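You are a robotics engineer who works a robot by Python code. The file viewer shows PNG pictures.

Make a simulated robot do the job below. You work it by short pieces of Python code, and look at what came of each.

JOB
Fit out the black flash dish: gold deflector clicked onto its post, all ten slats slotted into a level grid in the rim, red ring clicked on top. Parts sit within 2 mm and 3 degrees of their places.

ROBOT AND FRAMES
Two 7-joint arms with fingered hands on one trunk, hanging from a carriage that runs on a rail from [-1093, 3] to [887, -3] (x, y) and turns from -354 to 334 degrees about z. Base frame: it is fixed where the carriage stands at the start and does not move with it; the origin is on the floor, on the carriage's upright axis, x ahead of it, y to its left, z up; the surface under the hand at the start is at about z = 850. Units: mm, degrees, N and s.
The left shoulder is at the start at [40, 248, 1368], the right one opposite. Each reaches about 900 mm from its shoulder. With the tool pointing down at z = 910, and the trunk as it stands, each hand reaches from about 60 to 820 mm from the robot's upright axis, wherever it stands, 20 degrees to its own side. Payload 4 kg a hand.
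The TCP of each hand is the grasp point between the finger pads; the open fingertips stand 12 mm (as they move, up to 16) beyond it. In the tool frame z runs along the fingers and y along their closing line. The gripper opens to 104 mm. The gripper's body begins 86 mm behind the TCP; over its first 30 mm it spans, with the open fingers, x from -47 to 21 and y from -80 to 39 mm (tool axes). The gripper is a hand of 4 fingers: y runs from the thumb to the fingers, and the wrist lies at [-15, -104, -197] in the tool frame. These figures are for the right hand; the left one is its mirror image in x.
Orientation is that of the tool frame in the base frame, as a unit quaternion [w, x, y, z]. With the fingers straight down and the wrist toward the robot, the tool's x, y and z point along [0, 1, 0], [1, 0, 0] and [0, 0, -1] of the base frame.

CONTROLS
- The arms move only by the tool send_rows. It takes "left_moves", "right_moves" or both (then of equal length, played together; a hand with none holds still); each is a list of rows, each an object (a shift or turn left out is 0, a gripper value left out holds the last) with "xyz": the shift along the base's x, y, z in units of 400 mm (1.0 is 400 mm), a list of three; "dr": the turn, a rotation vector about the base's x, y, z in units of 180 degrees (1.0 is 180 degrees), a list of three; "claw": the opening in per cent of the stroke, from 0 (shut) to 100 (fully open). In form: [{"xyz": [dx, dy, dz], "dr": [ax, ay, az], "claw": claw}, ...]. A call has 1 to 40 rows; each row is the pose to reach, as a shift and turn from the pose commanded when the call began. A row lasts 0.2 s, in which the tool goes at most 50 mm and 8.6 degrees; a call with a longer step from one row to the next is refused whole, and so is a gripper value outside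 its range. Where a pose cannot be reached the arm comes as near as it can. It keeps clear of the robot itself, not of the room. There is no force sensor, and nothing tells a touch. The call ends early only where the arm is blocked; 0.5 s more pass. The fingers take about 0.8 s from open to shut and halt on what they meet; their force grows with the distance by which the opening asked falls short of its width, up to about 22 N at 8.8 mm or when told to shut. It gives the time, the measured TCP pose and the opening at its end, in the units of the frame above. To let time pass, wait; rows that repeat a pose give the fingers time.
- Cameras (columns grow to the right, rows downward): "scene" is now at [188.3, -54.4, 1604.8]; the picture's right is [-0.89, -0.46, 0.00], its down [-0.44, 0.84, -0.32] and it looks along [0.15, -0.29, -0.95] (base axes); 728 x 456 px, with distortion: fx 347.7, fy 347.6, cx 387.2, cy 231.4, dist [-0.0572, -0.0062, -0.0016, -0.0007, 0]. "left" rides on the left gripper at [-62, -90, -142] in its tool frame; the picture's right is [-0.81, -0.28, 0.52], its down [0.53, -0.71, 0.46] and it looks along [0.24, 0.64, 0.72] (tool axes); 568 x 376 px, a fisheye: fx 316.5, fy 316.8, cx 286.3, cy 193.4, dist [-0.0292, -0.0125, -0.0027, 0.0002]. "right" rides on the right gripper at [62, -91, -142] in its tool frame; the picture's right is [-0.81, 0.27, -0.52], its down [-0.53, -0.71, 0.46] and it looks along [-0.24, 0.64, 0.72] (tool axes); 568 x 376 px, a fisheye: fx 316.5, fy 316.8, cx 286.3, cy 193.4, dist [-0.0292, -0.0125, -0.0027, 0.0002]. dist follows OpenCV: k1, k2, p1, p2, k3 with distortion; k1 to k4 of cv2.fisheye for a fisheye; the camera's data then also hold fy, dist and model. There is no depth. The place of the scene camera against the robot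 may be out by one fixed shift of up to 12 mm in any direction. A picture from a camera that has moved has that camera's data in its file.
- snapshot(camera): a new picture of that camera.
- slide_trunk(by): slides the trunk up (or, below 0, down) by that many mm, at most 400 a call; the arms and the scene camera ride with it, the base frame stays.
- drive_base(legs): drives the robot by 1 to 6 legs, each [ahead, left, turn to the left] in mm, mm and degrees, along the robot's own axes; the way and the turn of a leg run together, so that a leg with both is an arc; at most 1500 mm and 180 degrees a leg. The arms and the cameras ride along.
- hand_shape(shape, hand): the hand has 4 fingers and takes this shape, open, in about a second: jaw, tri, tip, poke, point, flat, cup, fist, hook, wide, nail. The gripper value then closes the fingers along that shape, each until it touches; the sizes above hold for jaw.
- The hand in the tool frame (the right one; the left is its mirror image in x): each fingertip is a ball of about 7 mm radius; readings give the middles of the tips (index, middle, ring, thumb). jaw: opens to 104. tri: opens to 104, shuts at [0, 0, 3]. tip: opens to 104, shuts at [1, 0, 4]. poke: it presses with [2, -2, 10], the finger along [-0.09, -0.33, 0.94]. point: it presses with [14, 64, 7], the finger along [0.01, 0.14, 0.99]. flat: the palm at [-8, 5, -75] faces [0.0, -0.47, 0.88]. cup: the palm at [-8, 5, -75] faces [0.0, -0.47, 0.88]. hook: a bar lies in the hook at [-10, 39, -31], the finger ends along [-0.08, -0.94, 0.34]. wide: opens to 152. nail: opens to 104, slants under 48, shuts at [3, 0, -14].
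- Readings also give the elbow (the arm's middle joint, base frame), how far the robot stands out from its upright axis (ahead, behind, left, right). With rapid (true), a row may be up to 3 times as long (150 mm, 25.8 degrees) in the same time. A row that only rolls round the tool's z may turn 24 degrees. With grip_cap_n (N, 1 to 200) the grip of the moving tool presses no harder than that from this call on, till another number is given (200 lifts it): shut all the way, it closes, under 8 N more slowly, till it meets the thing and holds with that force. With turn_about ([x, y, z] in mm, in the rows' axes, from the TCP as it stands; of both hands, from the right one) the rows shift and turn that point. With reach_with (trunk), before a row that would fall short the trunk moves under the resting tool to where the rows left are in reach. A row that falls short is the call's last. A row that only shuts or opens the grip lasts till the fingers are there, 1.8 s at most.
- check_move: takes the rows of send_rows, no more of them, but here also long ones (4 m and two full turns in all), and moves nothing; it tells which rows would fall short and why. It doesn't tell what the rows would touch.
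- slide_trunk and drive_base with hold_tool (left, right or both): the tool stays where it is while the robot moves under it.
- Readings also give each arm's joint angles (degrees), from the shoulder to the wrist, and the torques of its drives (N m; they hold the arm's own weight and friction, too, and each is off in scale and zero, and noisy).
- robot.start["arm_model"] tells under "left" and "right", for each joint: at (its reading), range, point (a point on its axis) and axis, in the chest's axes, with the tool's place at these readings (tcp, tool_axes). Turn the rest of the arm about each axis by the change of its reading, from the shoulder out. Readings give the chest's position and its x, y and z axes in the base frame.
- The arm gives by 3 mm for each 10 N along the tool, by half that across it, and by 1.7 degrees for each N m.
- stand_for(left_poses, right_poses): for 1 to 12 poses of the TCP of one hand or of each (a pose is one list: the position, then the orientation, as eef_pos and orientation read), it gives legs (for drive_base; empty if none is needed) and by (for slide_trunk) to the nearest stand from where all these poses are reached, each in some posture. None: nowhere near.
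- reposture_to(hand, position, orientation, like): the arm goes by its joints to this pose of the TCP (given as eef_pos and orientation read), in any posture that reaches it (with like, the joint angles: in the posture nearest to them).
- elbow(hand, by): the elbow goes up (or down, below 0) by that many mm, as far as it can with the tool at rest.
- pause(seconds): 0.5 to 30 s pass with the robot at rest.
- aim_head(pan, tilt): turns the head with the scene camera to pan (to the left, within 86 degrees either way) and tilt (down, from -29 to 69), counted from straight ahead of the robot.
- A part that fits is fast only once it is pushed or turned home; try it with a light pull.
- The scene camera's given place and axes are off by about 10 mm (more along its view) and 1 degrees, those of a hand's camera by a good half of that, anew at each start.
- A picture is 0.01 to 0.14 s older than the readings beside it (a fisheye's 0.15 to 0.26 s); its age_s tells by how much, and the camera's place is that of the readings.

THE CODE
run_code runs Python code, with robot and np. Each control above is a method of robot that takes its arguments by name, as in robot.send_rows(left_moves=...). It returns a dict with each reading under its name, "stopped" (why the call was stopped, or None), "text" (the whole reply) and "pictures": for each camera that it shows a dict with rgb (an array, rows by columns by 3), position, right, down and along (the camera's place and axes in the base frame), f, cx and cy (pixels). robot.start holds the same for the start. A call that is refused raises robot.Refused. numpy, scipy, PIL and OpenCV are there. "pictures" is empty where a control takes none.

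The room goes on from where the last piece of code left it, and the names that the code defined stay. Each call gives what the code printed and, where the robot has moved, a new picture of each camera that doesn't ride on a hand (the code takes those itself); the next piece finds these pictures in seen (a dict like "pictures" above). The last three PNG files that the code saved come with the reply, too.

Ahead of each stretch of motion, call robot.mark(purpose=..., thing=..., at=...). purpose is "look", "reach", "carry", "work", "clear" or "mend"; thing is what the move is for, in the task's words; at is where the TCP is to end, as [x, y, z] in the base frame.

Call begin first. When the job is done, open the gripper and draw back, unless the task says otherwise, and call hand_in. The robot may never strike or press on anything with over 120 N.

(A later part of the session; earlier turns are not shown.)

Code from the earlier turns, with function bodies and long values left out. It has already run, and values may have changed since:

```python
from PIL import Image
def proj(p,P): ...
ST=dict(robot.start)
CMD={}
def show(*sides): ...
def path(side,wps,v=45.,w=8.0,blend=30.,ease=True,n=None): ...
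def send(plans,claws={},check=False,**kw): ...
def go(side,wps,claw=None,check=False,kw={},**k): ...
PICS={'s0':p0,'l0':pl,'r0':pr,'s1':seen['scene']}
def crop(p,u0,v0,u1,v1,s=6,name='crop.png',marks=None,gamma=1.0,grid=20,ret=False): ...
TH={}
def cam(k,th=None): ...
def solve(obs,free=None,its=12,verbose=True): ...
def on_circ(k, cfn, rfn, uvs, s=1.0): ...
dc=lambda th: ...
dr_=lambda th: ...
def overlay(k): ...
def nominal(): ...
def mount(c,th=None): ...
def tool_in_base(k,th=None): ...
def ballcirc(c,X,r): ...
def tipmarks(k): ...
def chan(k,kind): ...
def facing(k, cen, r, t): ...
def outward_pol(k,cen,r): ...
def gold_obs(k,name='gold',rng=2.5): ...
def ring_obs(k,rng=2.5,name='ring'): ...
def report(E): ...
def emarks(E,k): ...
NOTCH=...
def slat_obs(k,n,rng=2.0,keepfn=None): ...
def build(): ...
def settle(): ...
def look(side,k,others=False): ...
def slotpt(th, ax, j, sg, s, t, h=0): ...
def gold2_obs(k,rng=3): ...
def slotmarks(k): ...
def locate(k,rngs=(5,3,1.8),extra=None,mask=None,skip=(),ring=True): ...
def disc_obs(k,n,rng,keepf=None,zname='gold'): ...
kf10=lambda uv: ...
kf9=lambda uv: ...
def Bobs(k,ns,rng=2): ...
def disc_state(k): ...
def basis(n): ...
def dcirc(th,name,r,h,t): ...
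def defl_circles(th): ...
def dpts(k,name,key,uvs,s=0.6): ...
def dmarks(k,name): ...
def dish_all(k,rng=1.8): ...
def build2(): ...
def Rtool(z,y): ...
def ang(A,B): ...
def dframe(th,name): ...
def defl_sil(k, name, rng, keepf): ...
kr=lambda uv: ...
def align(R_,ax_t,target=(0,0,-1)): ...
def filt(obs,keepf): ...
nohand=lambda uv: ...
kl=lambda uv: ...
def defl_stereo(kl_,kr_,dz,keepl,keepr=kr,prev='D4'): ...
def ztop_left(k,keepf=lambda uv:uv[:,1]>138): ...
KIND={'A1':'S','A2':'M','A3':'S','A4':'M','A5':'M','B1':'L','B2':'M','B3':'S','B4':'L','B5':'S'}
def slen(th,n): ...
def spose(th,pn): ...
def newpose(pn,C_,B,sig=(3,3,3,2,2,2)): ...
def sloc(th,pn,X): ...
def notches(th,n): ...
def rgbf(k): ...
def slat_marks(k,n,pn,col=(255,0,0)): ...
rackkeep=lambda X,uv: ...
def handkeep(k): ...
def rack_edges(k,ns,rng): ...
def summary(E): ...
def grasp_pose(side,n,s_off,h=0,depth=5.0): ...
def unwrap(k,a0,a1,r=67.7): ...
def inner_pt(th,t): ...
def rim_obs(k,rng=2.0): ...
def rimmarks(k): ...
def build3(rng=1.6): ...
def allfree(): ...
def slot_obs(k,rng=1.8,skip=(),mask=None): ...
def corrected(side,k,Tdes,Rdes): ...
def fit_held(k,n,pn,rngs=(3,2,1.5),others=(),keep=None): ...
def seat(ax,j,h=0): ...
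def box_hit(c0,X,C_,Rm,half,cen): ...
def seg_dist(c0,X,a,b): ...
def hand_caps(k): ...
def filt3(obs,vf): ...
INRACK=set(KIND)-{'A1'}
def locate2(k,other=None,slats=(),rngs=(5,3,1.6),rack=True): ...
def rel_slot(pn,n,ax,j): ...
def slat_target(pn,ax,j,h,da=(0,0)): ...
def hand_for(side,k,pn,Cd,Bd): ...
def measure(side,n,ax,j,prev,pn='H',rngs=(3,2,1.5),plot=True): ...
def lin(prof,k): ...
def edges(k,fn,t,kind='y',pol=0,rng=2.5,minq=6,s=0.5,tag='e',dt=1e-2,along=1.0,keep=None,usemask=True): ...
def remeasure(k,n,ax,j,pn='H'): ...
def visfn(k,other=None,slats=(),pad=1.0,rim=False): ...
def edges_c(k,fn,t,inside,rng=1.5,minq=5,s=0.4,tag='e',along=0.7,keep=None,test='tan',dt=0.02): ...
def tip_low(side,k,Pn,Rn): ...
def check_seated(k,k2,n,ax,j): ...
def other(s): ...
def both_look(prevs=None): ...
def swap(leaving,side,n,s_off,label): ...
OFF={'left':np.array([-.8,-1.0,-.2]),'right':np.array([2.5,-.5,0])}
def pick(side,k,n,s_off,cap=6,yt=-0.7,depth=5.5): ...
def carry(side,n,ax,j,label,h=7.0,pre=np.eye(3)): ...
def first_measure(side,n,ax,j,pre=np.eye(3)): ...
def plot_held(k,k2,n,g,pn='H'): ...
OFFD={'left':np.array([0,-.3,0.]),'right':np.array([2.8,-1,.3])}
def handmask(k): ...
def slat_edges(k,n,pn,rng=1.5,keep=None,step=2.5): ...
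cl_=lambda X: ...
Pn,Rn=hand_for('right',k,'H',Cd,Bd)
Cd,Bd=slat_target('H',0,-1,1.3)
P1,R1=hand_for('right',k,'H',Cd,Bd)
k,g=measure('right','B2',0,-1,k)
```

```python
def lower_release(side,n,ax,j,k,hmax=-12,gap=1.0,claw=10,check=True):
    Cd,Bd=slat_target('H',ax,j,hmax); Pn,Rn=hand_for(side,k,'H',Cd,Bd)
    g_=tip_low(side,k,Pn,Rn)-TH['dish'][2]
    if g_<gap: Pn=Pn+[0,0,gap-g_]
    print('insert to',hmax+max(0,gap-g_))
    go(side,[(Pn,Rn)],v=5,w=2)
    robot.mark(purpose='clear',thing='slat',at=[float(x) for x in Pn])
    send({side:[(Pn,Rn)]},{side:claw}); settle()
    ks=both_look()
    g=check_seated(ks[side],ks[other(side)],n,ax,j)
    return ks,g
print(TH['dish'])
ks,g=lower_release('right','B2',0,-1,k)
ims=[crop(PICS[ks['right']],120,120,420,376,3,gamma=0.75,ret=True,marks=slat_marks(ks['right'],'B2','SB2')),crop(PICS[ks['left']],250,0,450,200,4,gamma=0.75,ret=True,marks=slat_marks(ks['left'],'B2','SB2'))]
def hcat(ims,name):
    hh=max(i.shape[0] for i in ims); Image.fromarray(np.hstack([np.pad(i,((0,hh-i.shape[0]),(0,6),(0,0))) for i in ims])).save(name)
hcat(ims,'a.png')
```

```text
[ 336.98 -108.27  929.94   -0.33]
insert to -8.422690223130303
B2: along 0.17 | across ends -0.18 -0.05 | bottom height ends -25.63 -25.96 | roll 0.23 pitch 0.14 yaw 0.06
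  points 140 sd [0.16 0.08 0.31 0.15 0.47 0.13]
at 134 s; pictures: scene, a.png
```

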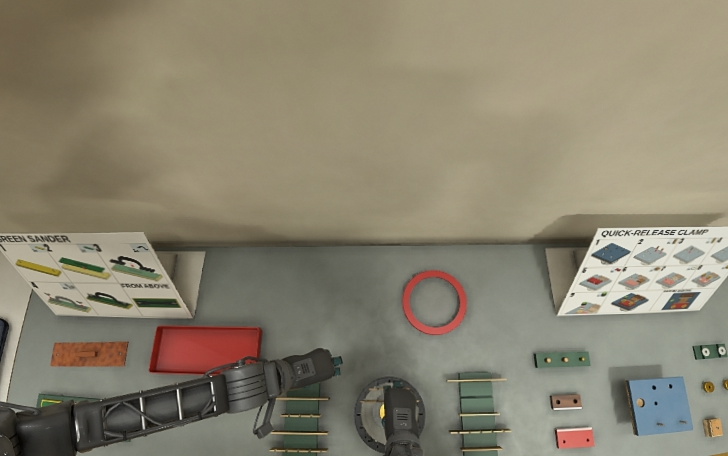

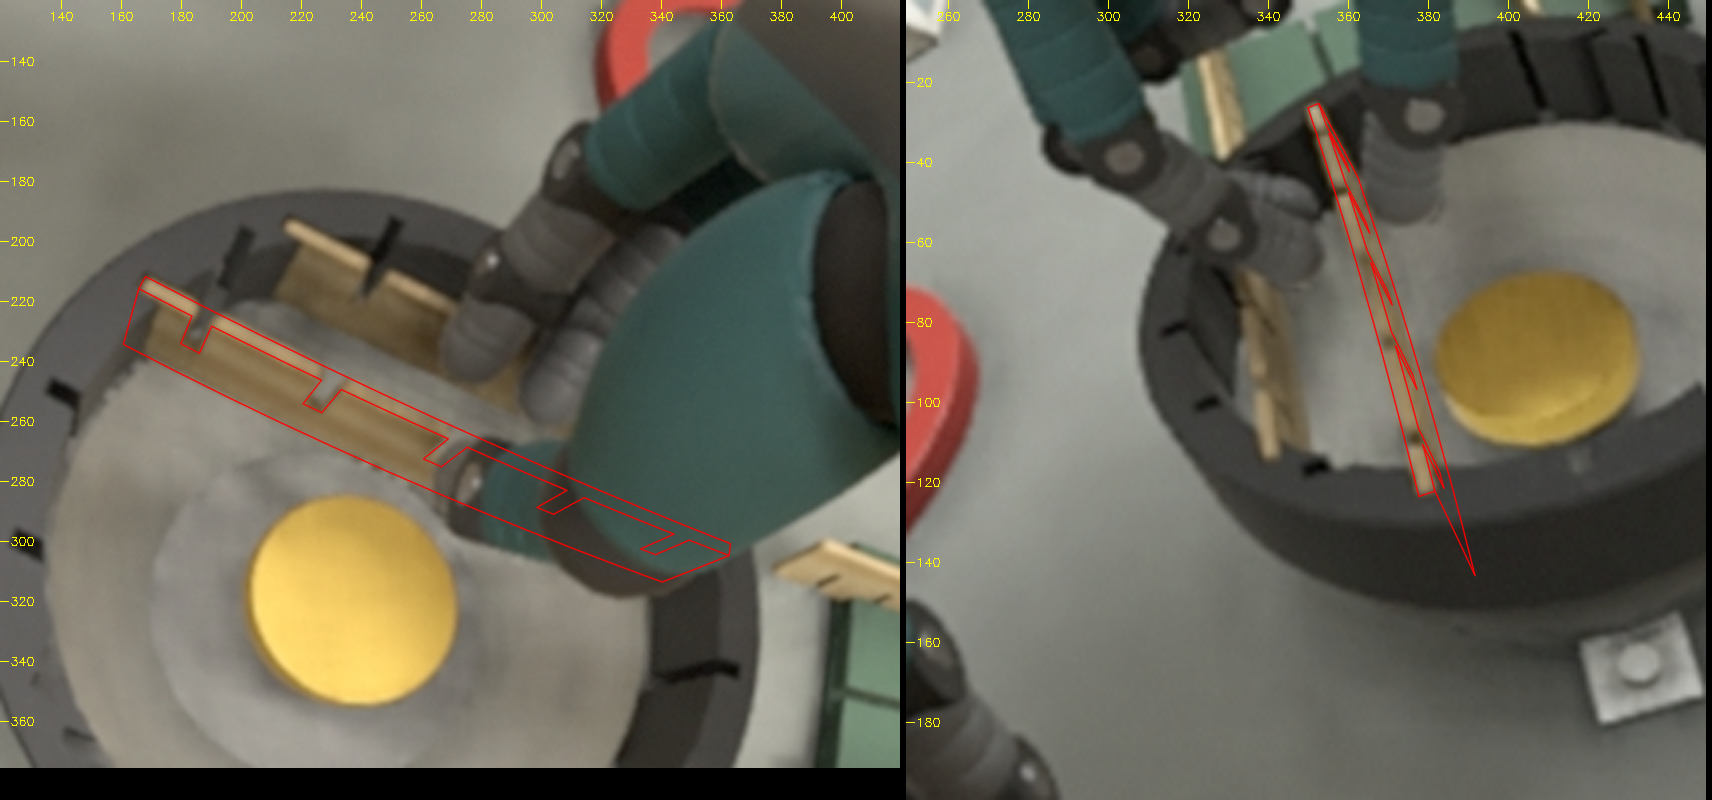

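```python
def fetch(side,n,s_off,label):
    Pg,Rg=grasp_pose(side,n,s_off,h=17); Pg=Pg-OFF[side]
    robot.mark(purpose='reach',thing=label,at=[float(x) for x in Pg])
    P,R_=CMD[side]
    p=path(side,[(P+[0,0,20],None),(np.r_[Pg[:2],P[2]+15],Rg),(Pg,Rg)],v=38,w=7.5,blend=22)
    send({side:p},{side:[None,None]+[17]*(len(p)-2)}); settle(); show(side)
print(KIND,NOTCH,INRACK,OFF,OFFD)
fetch('right','B4',0,'long slat')
ks=both_look()
k=ks['right']; T,A=tool_in_base(k); print('tool-cmd',T-CMD['right'][0])
crop(PICS[k],100,100,460,376,3,'a.png',gamma=0.8,marks=slat_marks(k,'B4','PB4')+tipmarks(k,'right') if False else slat_marks(k,'B4','PB4'))
```

```text
{'A1': 'S', 'A2': 'M', 'A3': 'S', 'A4': 'M', 'A5': 'M', 'B1': 'L', 'B2': 'M', 'B3': 'S', 'B4': 'L', 'B5': 'S'} {'A1': ('up', 3), 'A2': ('dn', 5), 'A3': ('up', 3), 'A4': ('dn', 5), 'A5': ('up', 5), 'B1': ('dn', 5), 'B2': ('up', 5), 'B3': ('dn', 3), 'B4': ('up', 5), 'B5': ('dn', 3)} {'B4', 'A2', 'B1', 'B5', 'A5', 'A3', 'B3', 'A4'} {'left': array([-0.8, -1. , -0.2]), 'right': array([ 2.5, -0.5,  0. ])} {'left': array([ 0. , -0.3,  0. ]), 'right': array([ 2.8, -1. ,  0.3])}
right meas [121.4 -58.4 896.9] cmd [120.32 -58.62 896.4 ] yaw -90.46 zaxis(deg) [-0.23  0.12] w 19.2 q [-48.5, 39.6, -41.2, 104.5, -67.3, -41.9, 102.8] el [-103.7, 144.4, 1356.6]
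t 136.7 base [334.3, 0.5, -90.7] chest z 1550.3 out [251.0, 219.0, 588.0, 523.0]
tool-cmd [ 3.25 -0.83  1.55]
at 137 s; pictures: scene, a.png
```

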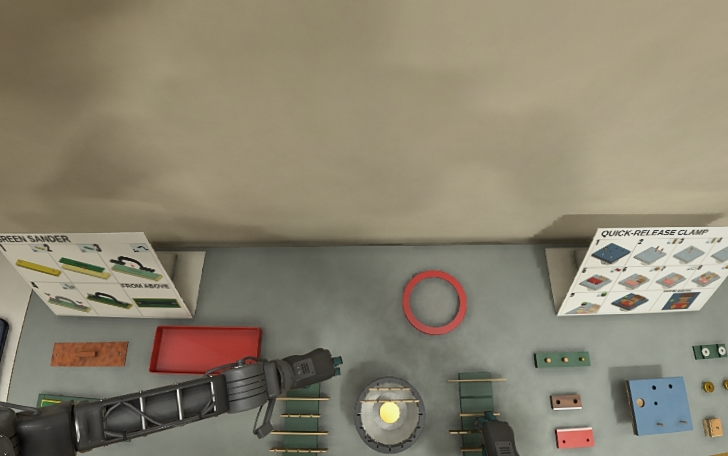

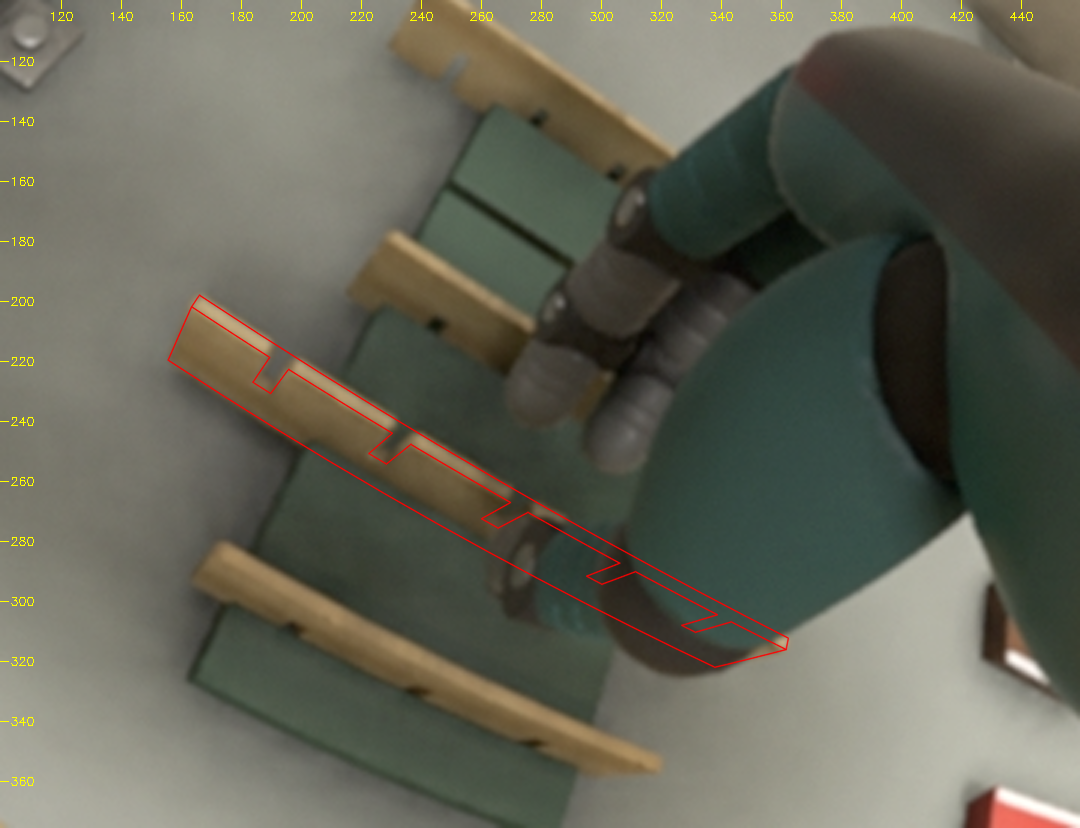

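```python
pick('right',k,'B4',0,cap=6)
carry('right','B4',0,0,'long slat',h=9)
k,g=first_measure('right','B4',0,0)
```

```text
gripped [[9.0, 4.9, 4.4], [-9.2, 5.0, 1.9], [-25.3, -6.7, -57.6], [-0.7, -6.8, 1.8]] 0.0
right meas [ 335.4 -108.1  961.4] cmd [ 334.18 -107.97  962.08] yaw -90.11 zaxis(deg) [0.   0.23] w 0.0 q [-38.8, 14.4, -55.2, 106.1, -62.2, -58.7, 75.6] el [30.6, 153.2, 1289.4]
t 142.2 base [334.3, 0.5, -90.7] chest z 1549.6 out [251.0, 229.0, 589.0, 375.0]
[[9.2, 3.2, 3.0], [-9.5, 4.5, 2.7], [-25.8, -5.3, -66.2], [0.9, -5.1, 1.9]]
B4: along -0.54 | across ends 2.87 2.72 | bottom height ends 12.04 9.09 | roll -0.51 pitch 1.16 yaw -0.05
  inliers 119 in tool [ 0.2  -4.73 -2.93] turn in grip [-0.86 -1.22  0.27] tool-cmd [ 2.58 -2.    0.47]
at 142 s; pictures: scene, a.png
```

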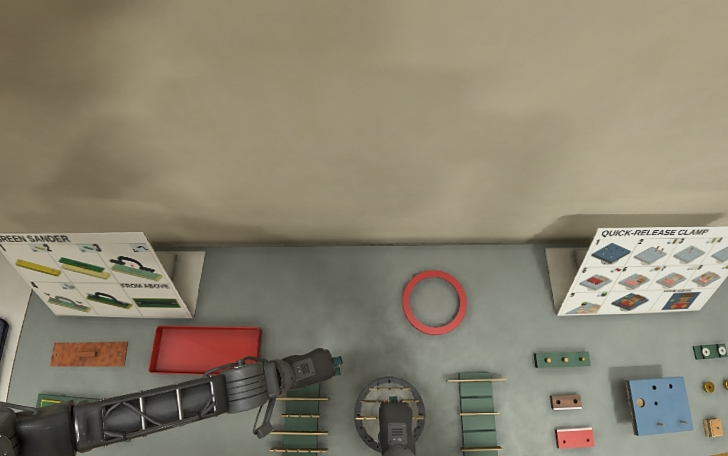

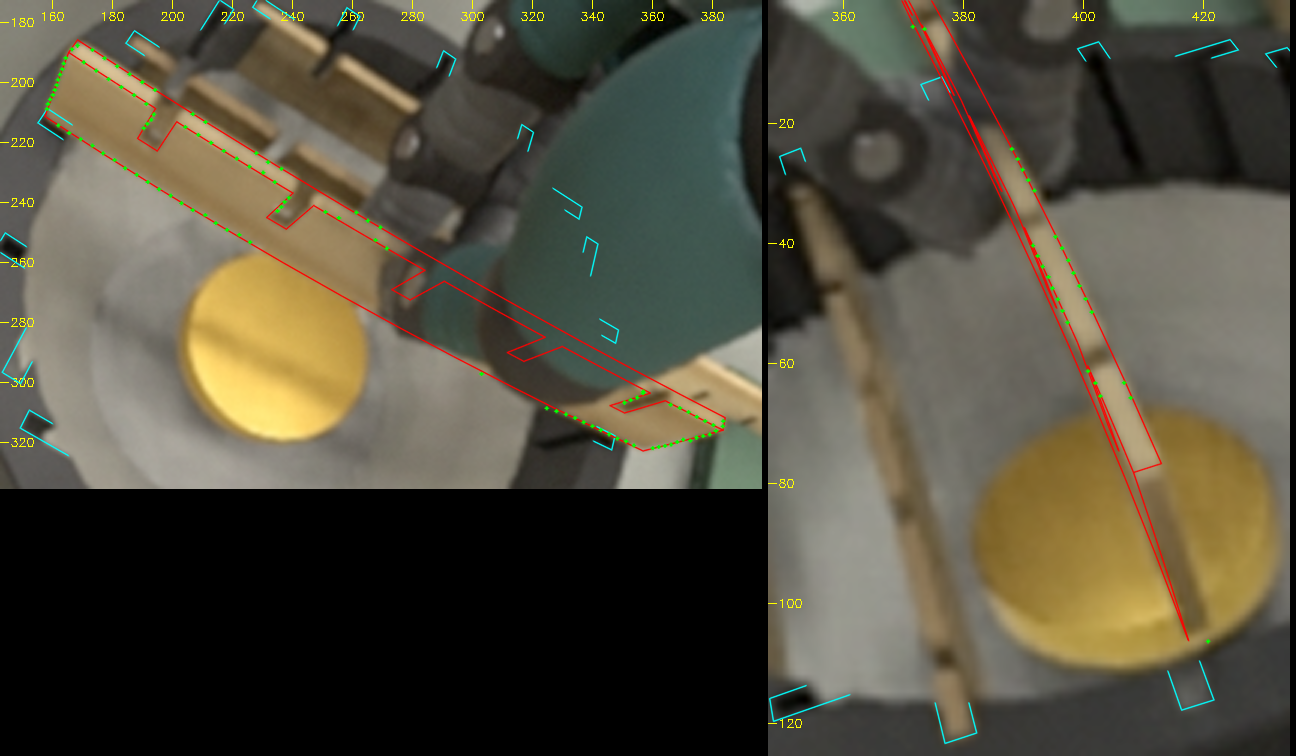

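```python
def align(side,n,ax,j,k,h=2.5):
    Cd,Bd=slat_target('H',ax,j,h); Pn,Rn=hand_for(side,k,'H',Cd,Bd)
    go(side,[(Pn,Rn)],v=6,w=2.5); settle()
    return measure(side,n,ax,j,k)
def enter(side,n,ax,j,k,h=1.3,d=3.8,da=(0,0)):
    Cd,Bd=slat_target('H',ax,j,h,da); P1,R1=hand_for(side,k,'H',Cd,Bd)
    print('step',P1-CMD[side][0])
    go(side,[(P1,R1),(P1-[0,0,d],R1)],v=2.5,w=2,blend=0.3); settle()
    return measure(side,n,ax,j,k)
k,g=align('right','B4',0,0,k)
print(ST['right_fingertips'])
```

```text
B4: along -1.07 | across ends -0.51 -0.91 | bottom height ends 2.10 1.70 | roll -0.38 pitch 0.16 yaw -0.15
  moved in grip [0.03 0.02 0.04] [-0.15  0.1  -0.04] sd [0.07 0.05 0.11 0.15 0.13 0.06] tool-cmd [ 1.53 -2.56 -0.15]
[[9.2, 3.2, 3.0], [-9.5, 4.5, 2.7], [-25.8, -5.3, -66.2], [0.9, -5.1, 1.9]]
at 144 s; pictures: scene, a.png
```

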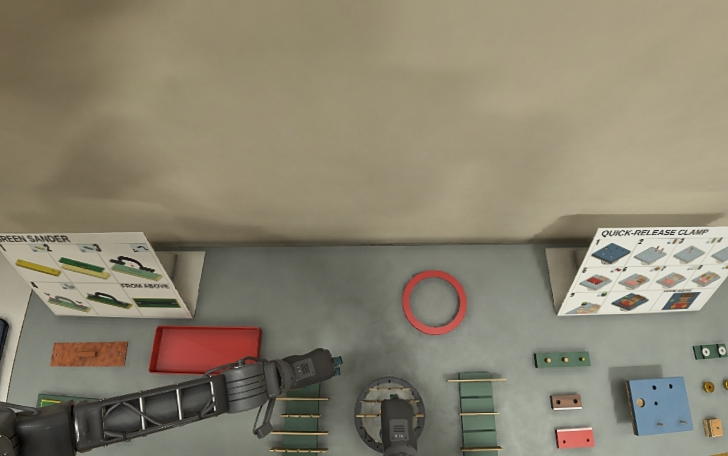

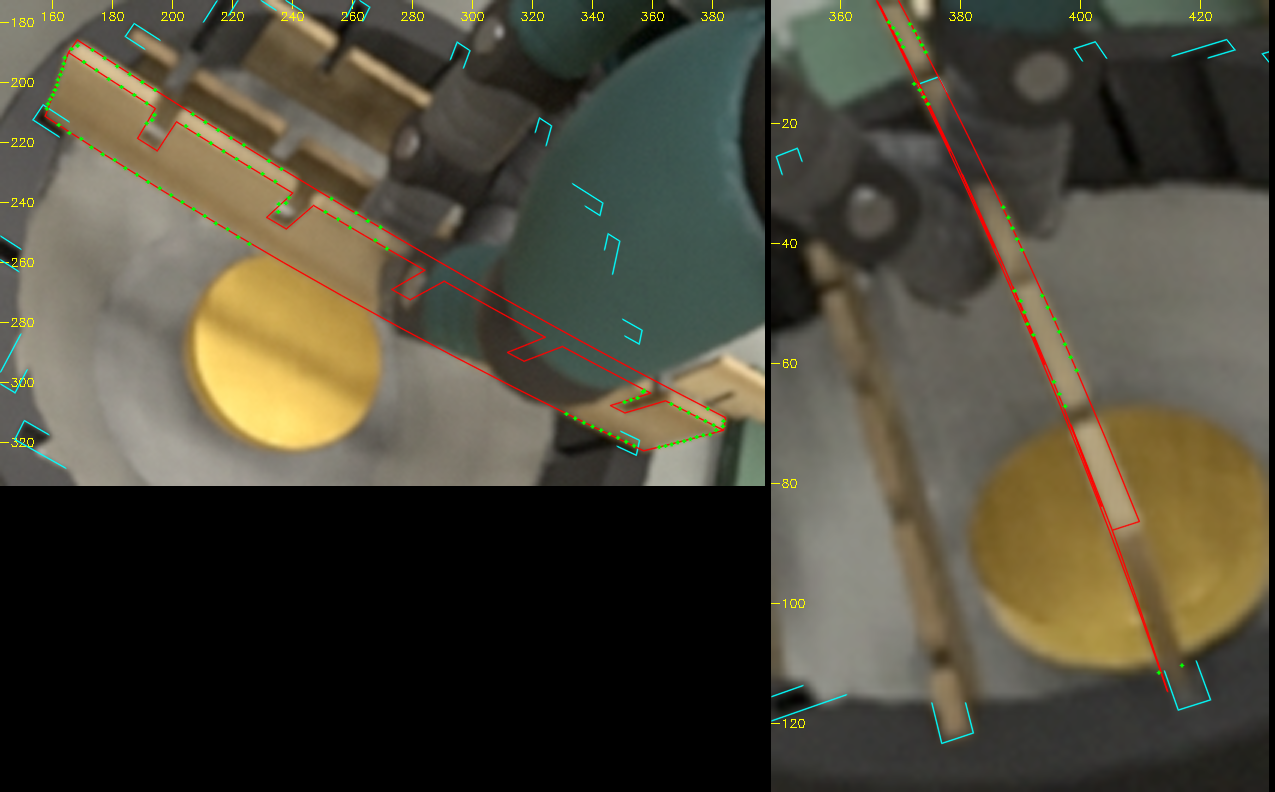

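```python
k,g=enter('right','B4',0,0,k,da=(0.3,0.0))
```

```text
step [ 1.33  0.56 -0.63]
B4: along 0.18 | across ends 0.11 -0.16 | bottom height ends -2.80 -2.96 | roll 0.24 pitch 0.06 yaw -0.11
  moved in grip [-0.09 -0.05 -0.1 ] [ 0.14 -0.03  0.03] sd [0.07 0.05 0.11 0.15 0.11 0.05] tool-cmd [ 1.51 -2.63 -0.44]
at 145 s; pictures: scene, a.png
```

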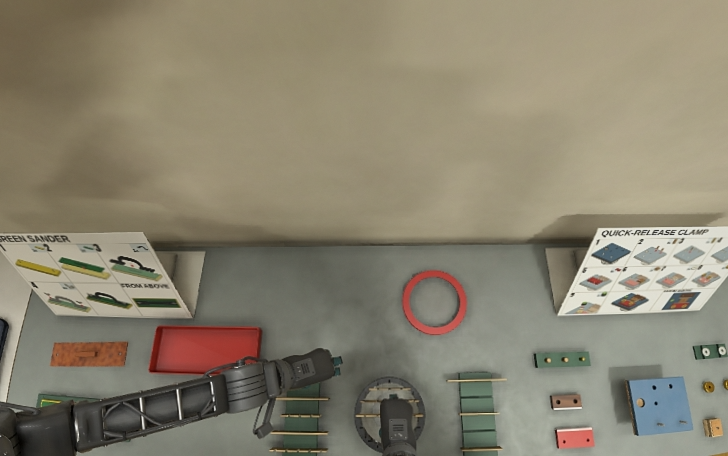

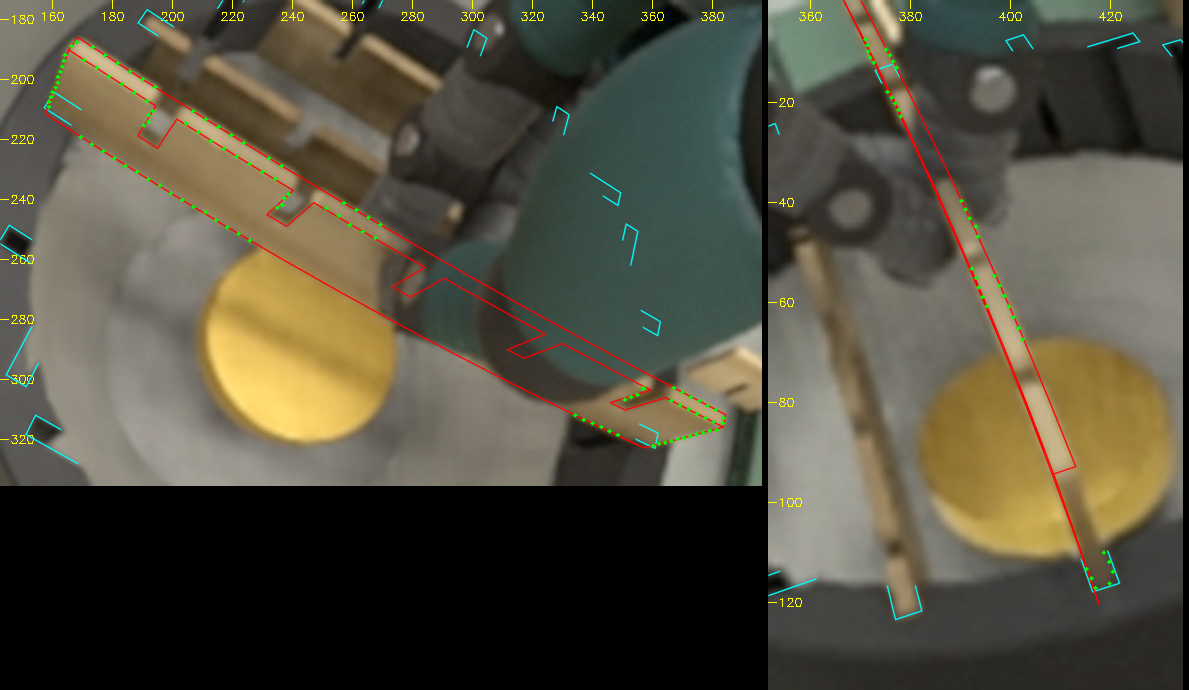

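```python
def show_seated(ks,n):
    ims=[]
    for s in ('right','left'):
        kk=ks[s]; L_=slen(TH,n); uv=proj(cam(kk),sloc(TH,'S'+n,[[q*L_/2,0,z] for q in(-1,0,1) for z in (0,-25)])); u0,v0=np.maximum(uv.min(0).astype(int)-35,0); u1,v1=np.minimum(uv.max(0).astype(int)+35,[568,376])
        s_=max(2,min(6,int(760/(v1-v0)),int(900/(u1-u0))))
        ims.append(crop(PICS[kk],u0,v0,u1,v1,s_,gamma=0.75,ret=True,marks=slat_marks(kk,n,'S'+n)))
    hcat(ims,'a.png')
ks,g=lower_release('right','B4',0,0,k); show_seated(ks,'B4')
```

```text
insert to -9.094088144017178
B4: along -0.26 | across ends -0.15 0.33 | bottom height ends -24.79 -25.68 | roll 0.01 pitch 0.35 yaw 0.19
  points 90 sd [0.16 0.09 0.3  0.22 0.41 0.13]
at 148 s; pictures: scene, a.png
```

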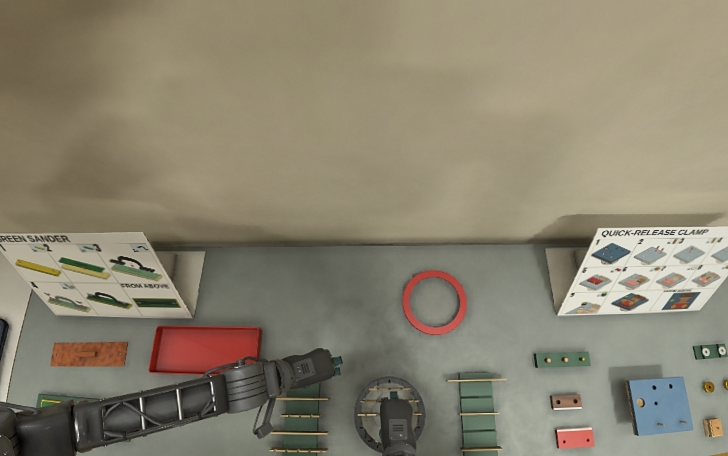

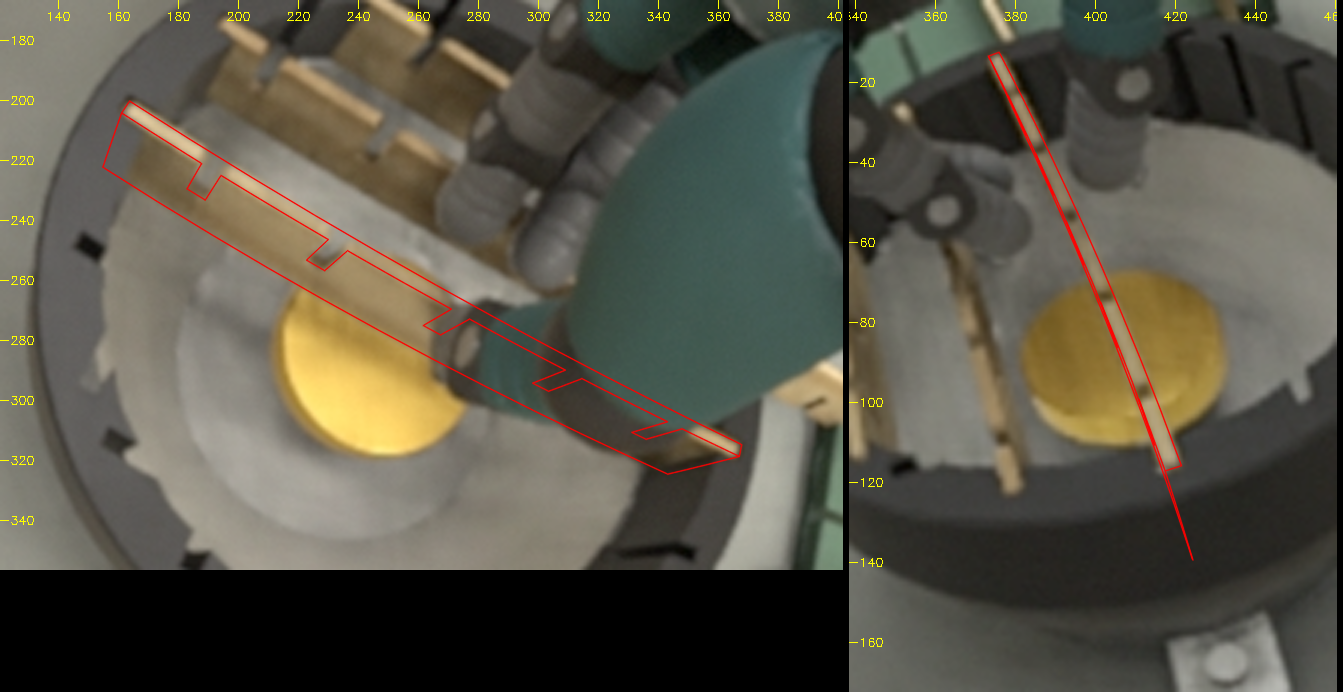

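```python
Pg,Rg=grasp_pose('left','A5',0,h=17)
r=go('left',[(Pg+[0,0,22],Rg),(Pg,Rg),(Pg-[0,0,17],Rg)],v=35,w=7.5,blend=15,check=True)
print(r if not isinstance(r,dict) else r.get('text'))
```

```text
every row is in reach
left fingertips at the last pose, as now bent (base frame): [[543.0, -40.0, 875.0], [561.0, -40.0, 875.0], [577.0, -17.0, 934.0], [552.0, -7.0, 876.0]]
at 148 s; pictures: scene
```

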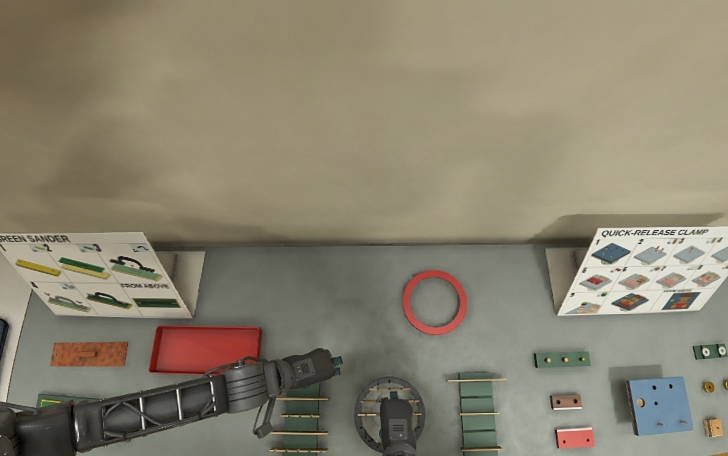

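```python
swap('right','left','A5',0,'medium slat')
ks=both_look()
k=ks['left']; T,A=tool_in_base(k); print('tool-cmd',T-CMD['left'][0])
hcat([crop(PICS[k],110,100,470,376,3,gamma=0.8,ret=True,marks=slat_marks(k,'A5','PA5')),crop(PICS[ks['right']],0,0,340,276,3,gamma=0.8,ret=True,marks=slotmarks(ks['right']))],'a.png')
```

```text
left meas [552.  -25.  895.1] cmd [552.31 -22.99 896.6 ] yaw -90.23 zaxis(deg) [ 0.11 -0.  ] w 18.2 q [-62.9, 24.8, -22.9, 101.7, -86.6, -27.2, 107.1] el [708.3, 206.2, 1387.5]
right meas [ 186.9 -194.9  968.9] cmd [ 186. -195.  968.] yaw -19.79 zaxis(deg) [-0.03 -0.16] w 16.6 q [11.7, 61.1, -81.2, 116.7, 18.9, -22.0, 5.3] el [-186.3, -76.2, 1372.5]
t 151.5 base [334.3, 0.5, -90.7] chest z 1549.0 out [249.0, 295.0, 450.0, 589.0]
tool-cmd [-1.6  -2.87 -1.65]
at 151 s; pictures: scene
```

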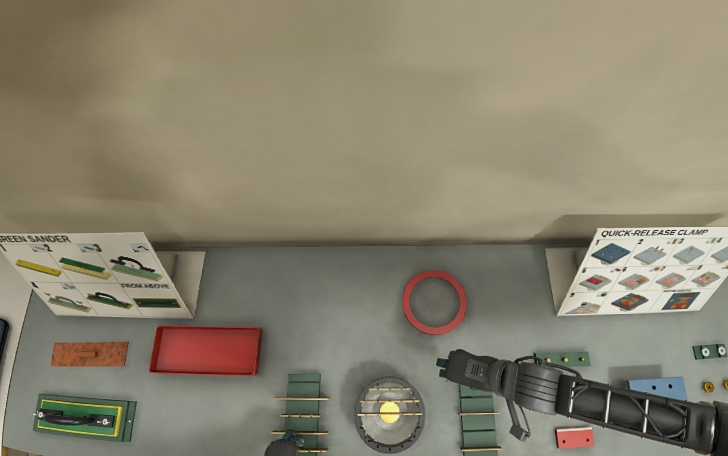

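```python
import os,time
print(os.getcwd(), os.path.getmtime('a.png'), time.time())
hcat([crop(PICS[k],110,100,470,376,2,gamma=0.8,ret=True,marks=slat_marks(k,'A5','PA5')),crop(PICS[ks['right']],0,0,340,276,2,gamma=0.8,ret=True,marks=slotmarks(ks['right']))],'b.png')
```

```text
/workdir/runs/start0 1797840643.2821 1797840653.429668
at 151 s; pictures: b.png
```

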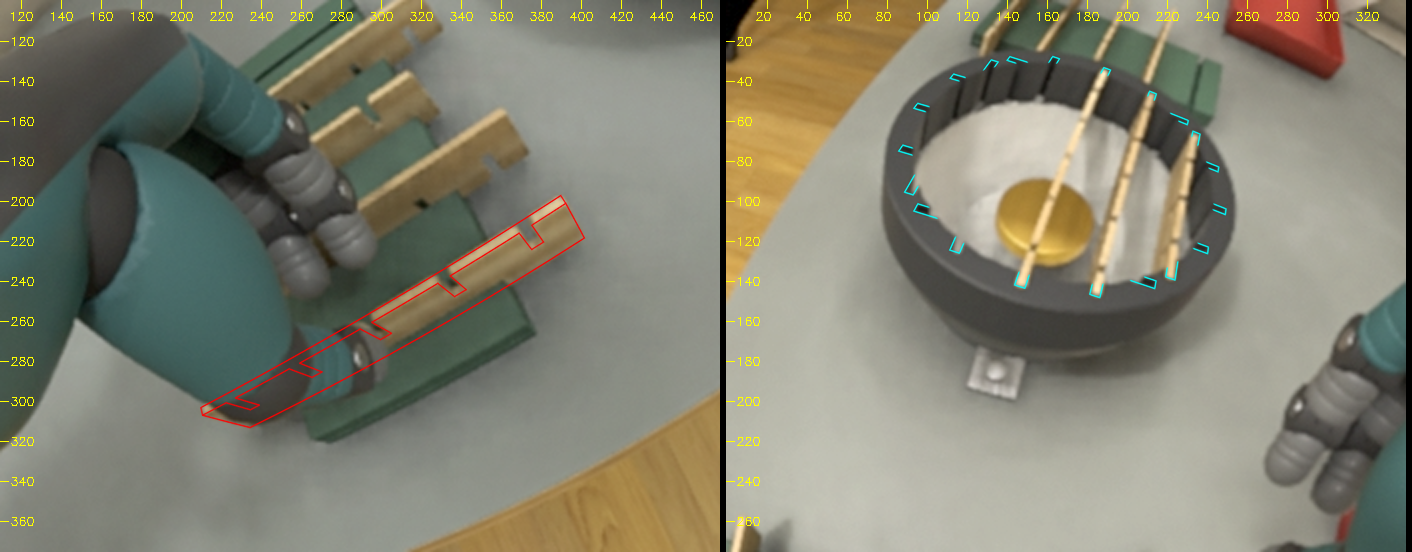

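```python
pick('left',k,'A5',0,cap=6)
carry('left','A5',0,1,'medium slat',h=9)
k,g=first_measure('left','A5',0,1)
```

```text
gripped [[-9.3, 5.9, 4.1], [8.2, 5.1, 4.3], [24.6, -7.3, -60.0], [0.3, -8.4, 2.2]] 0.5
left meas [337.6 -83.3 962.9] cmd [337.14 -81.78 962.  ] yaw -90.23 zaxis(deg) [0.   0.57] w 0.2 q [-40.7, 16.5, -56.7, 106.3, -64.8, -60.0, 80.0] el [652.4, 149.2, 1297.7]
t 157.2 base [334.3, 0.5, -90.7] chest z 1548.1 out [249.0, 236.0, 387.0, 590.0]
[[-9.2, 6.2, 4.3], [8.2, 5.1, 4.3], [25.9, -4.0, -65.5], [-0.3, -8.9, 2.3]]
A5: along -1.41 | across ends -2.24 2.31 | bottom height ends 6.49 9.02 | roll 3.47 pitch -1.02 yaw 1.98
  inliers 126 in tool [-1.2  -0.66 -0.33] turn in grip [ 3.91  0.45 -2.2 ] tool-cmd [-0.64 -1.76  0.33]
at 157 s; pictures: scene, a.png
```

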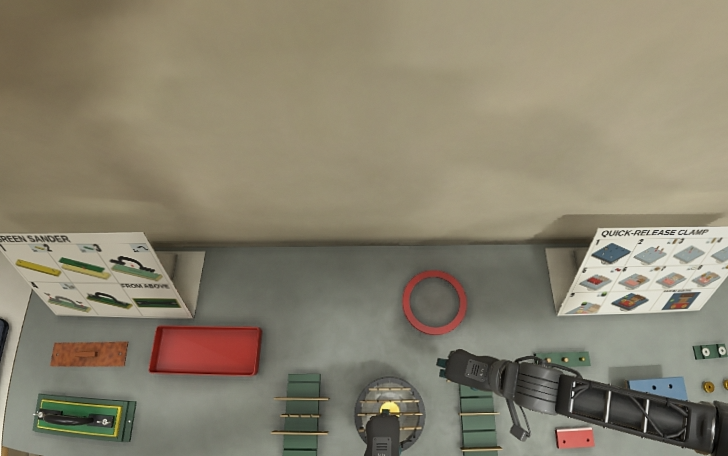

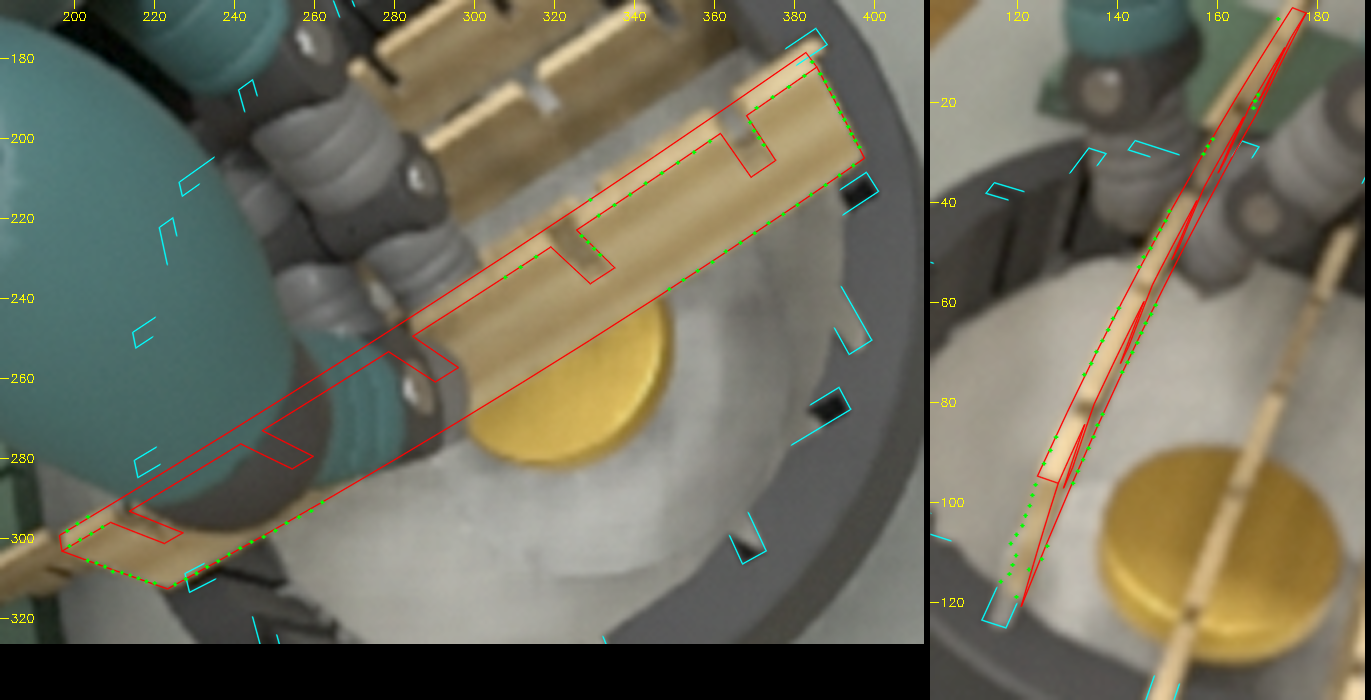

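```python
k,g=align('left','A5',0,1,k)
```

```text
A5: along 0.54 | across ends 0.57 1.30 | bottom height ends 1.93 1.95 | roll 0.61 pitch -0.01 yaw 0.32
  moved in grip [-0.05 -0.12 -0.15] [ 0.1  -0.12  0.03] sd [0.06 0.05 0.08 0.14 0.1  0.04] tool-cmd [-0.05 -0.96 -0.1 ]
at 159 s; pictures: scene, a.png
```

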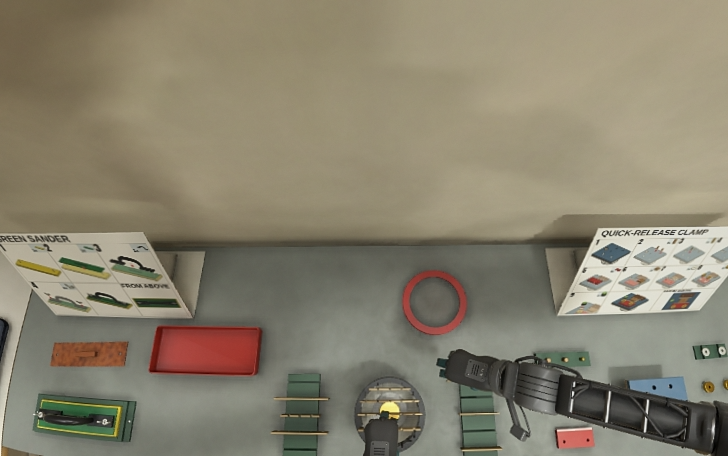

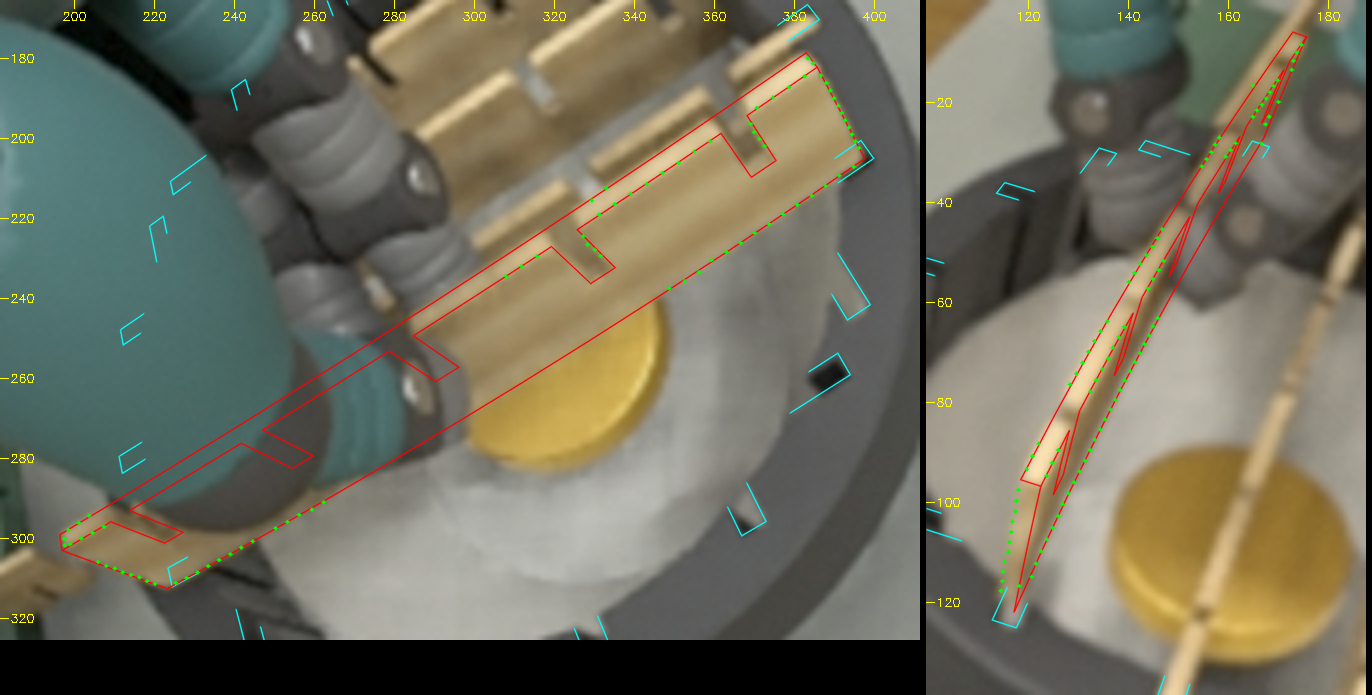

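```python
k,g=enter('left','A5',0,1,k,h=1.5,d=4.0)
```

```text
step [-0.54 -0.67 -0.43]
A5: along 0.09 | across ends 0.27 -0.35 | bottom height ends -2.44 -2.79 | roll -0.32 pitch 0.15 yaw -0.27
  moved in grip [0.03 0.04 0.1 ] [ 0.07  0.12 -0.03] sd [0.06 0.05 0.08 0.15 0.09 0.05] tool-cmd [ 0.07 -0.9  -0.31]
at 160 s; pictures: scene, a.png
```

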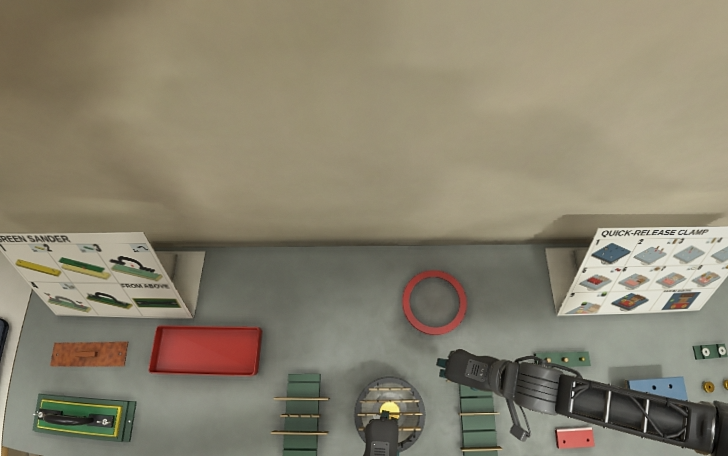

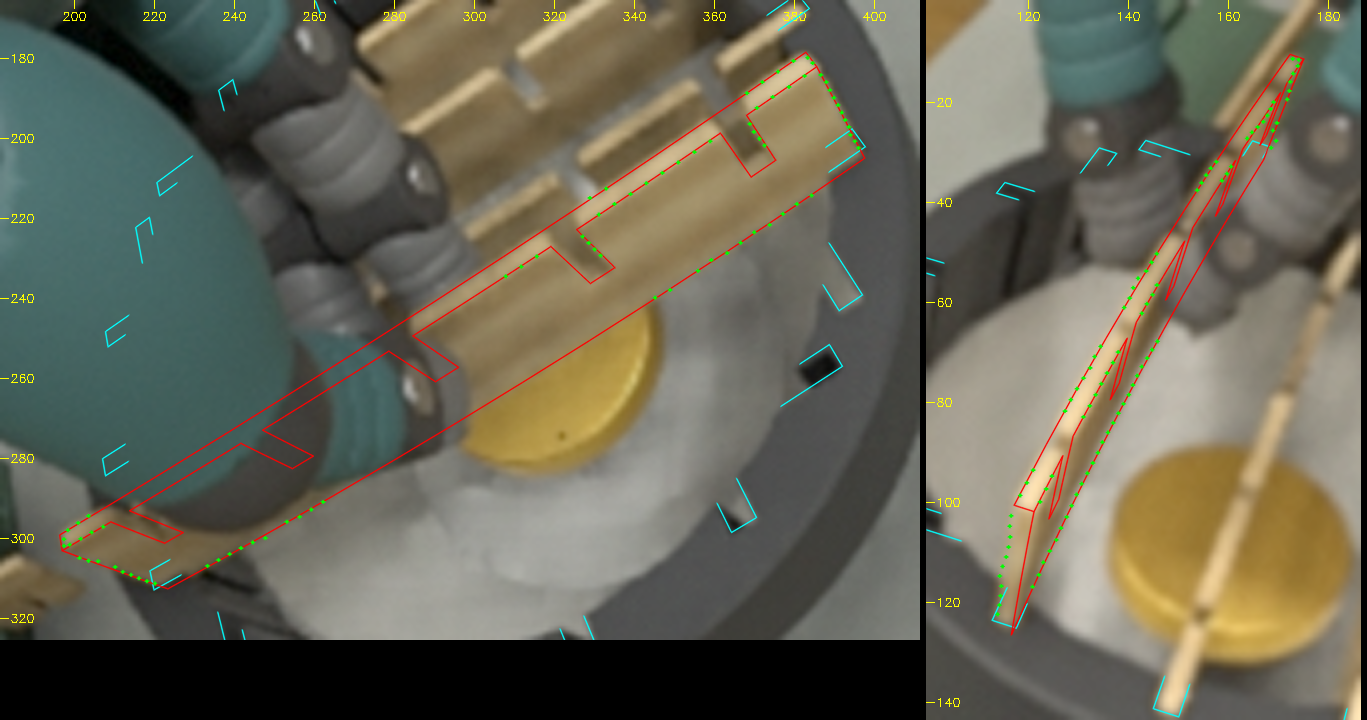

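```python
ks,g=lower_release('left','A5',0,1,k); show_seated(ks,'A5')
```

```text
insert to -10.751569110115952
A5: along 0.03 | across ends -0.14 -0.31 | bottom height ends -26.25 -24.71 | roll -0.02 pitch -0.66 yaw -0.07
  points 117 sd [0.16 0.06 0.22 0.19 0.32 0.09]
at 163 s; pictures: scene, a.png
```

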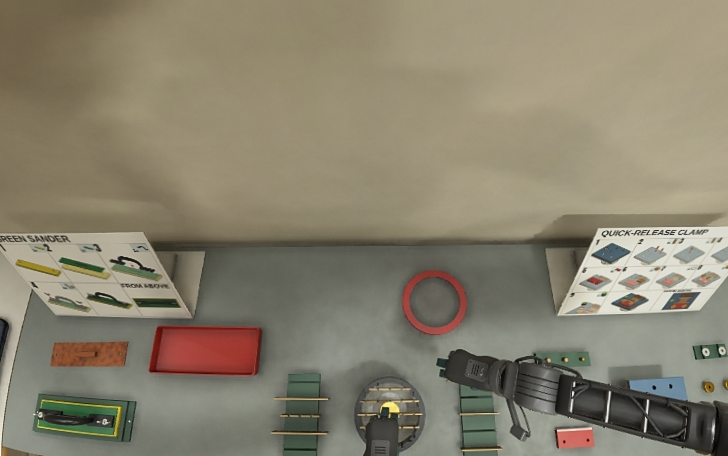

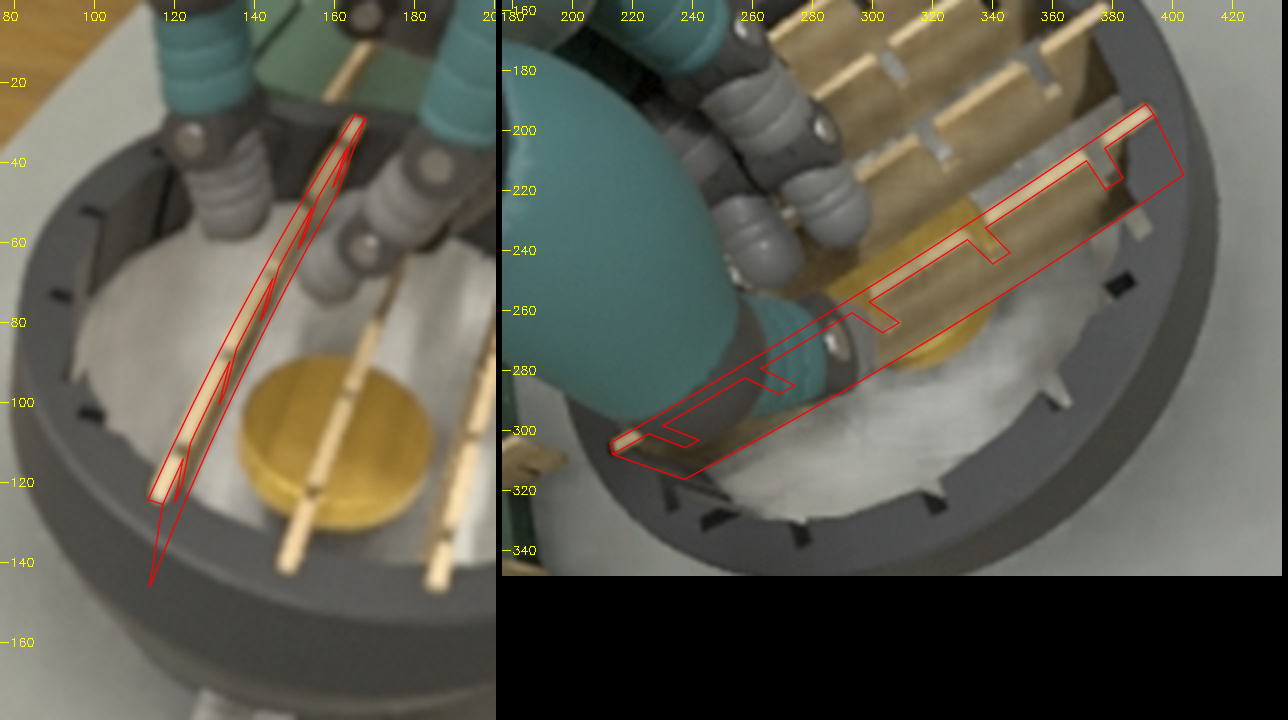

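```python
OFF['left']=np.array([-1.0,-1.8,-0.6]); OFFD['left']=np.array([-0.3,-1.2,0.1]); OFFD['right']=np.array([2.0,-2.3,0.2])
fetch('left','A3',0,'short slat')
ks=both_look()
k=ks['left']; T,A=tool_in_base(k); print('tool-cmd',T-CMD['left'][0])
hcat([crop(PICS[k],110,100,470,376,2,gamma=0.8,ret=True,marks=slat_marks(k,'A3','PA3')),crop(PICS[ks['right']],50,0,290,200,3,gamma=0.8,ret=True,marks=slotmarks(ks['right']))],'a.png')
```

```text
left meas [551.6 -98.9 894.9] cmd [552.09 -97.68 897.  ] yaw -90.11 zaxis(deg) [-0.   -0.11] w 17.2 q [-42.0, 43.3, -44.9, 105.3, -60.6, -44.1, 102.4] el [790.9, 103.6, 1346.0]
t 165.5 base [334.3, 0.5, -90.7] chest z 1549.7 out [249.0, 188.0, 538.0, 590.0]
tool-cmd [-1.47 -2.25 -1.18]
at 166 s; pictures: scene, a.png
```

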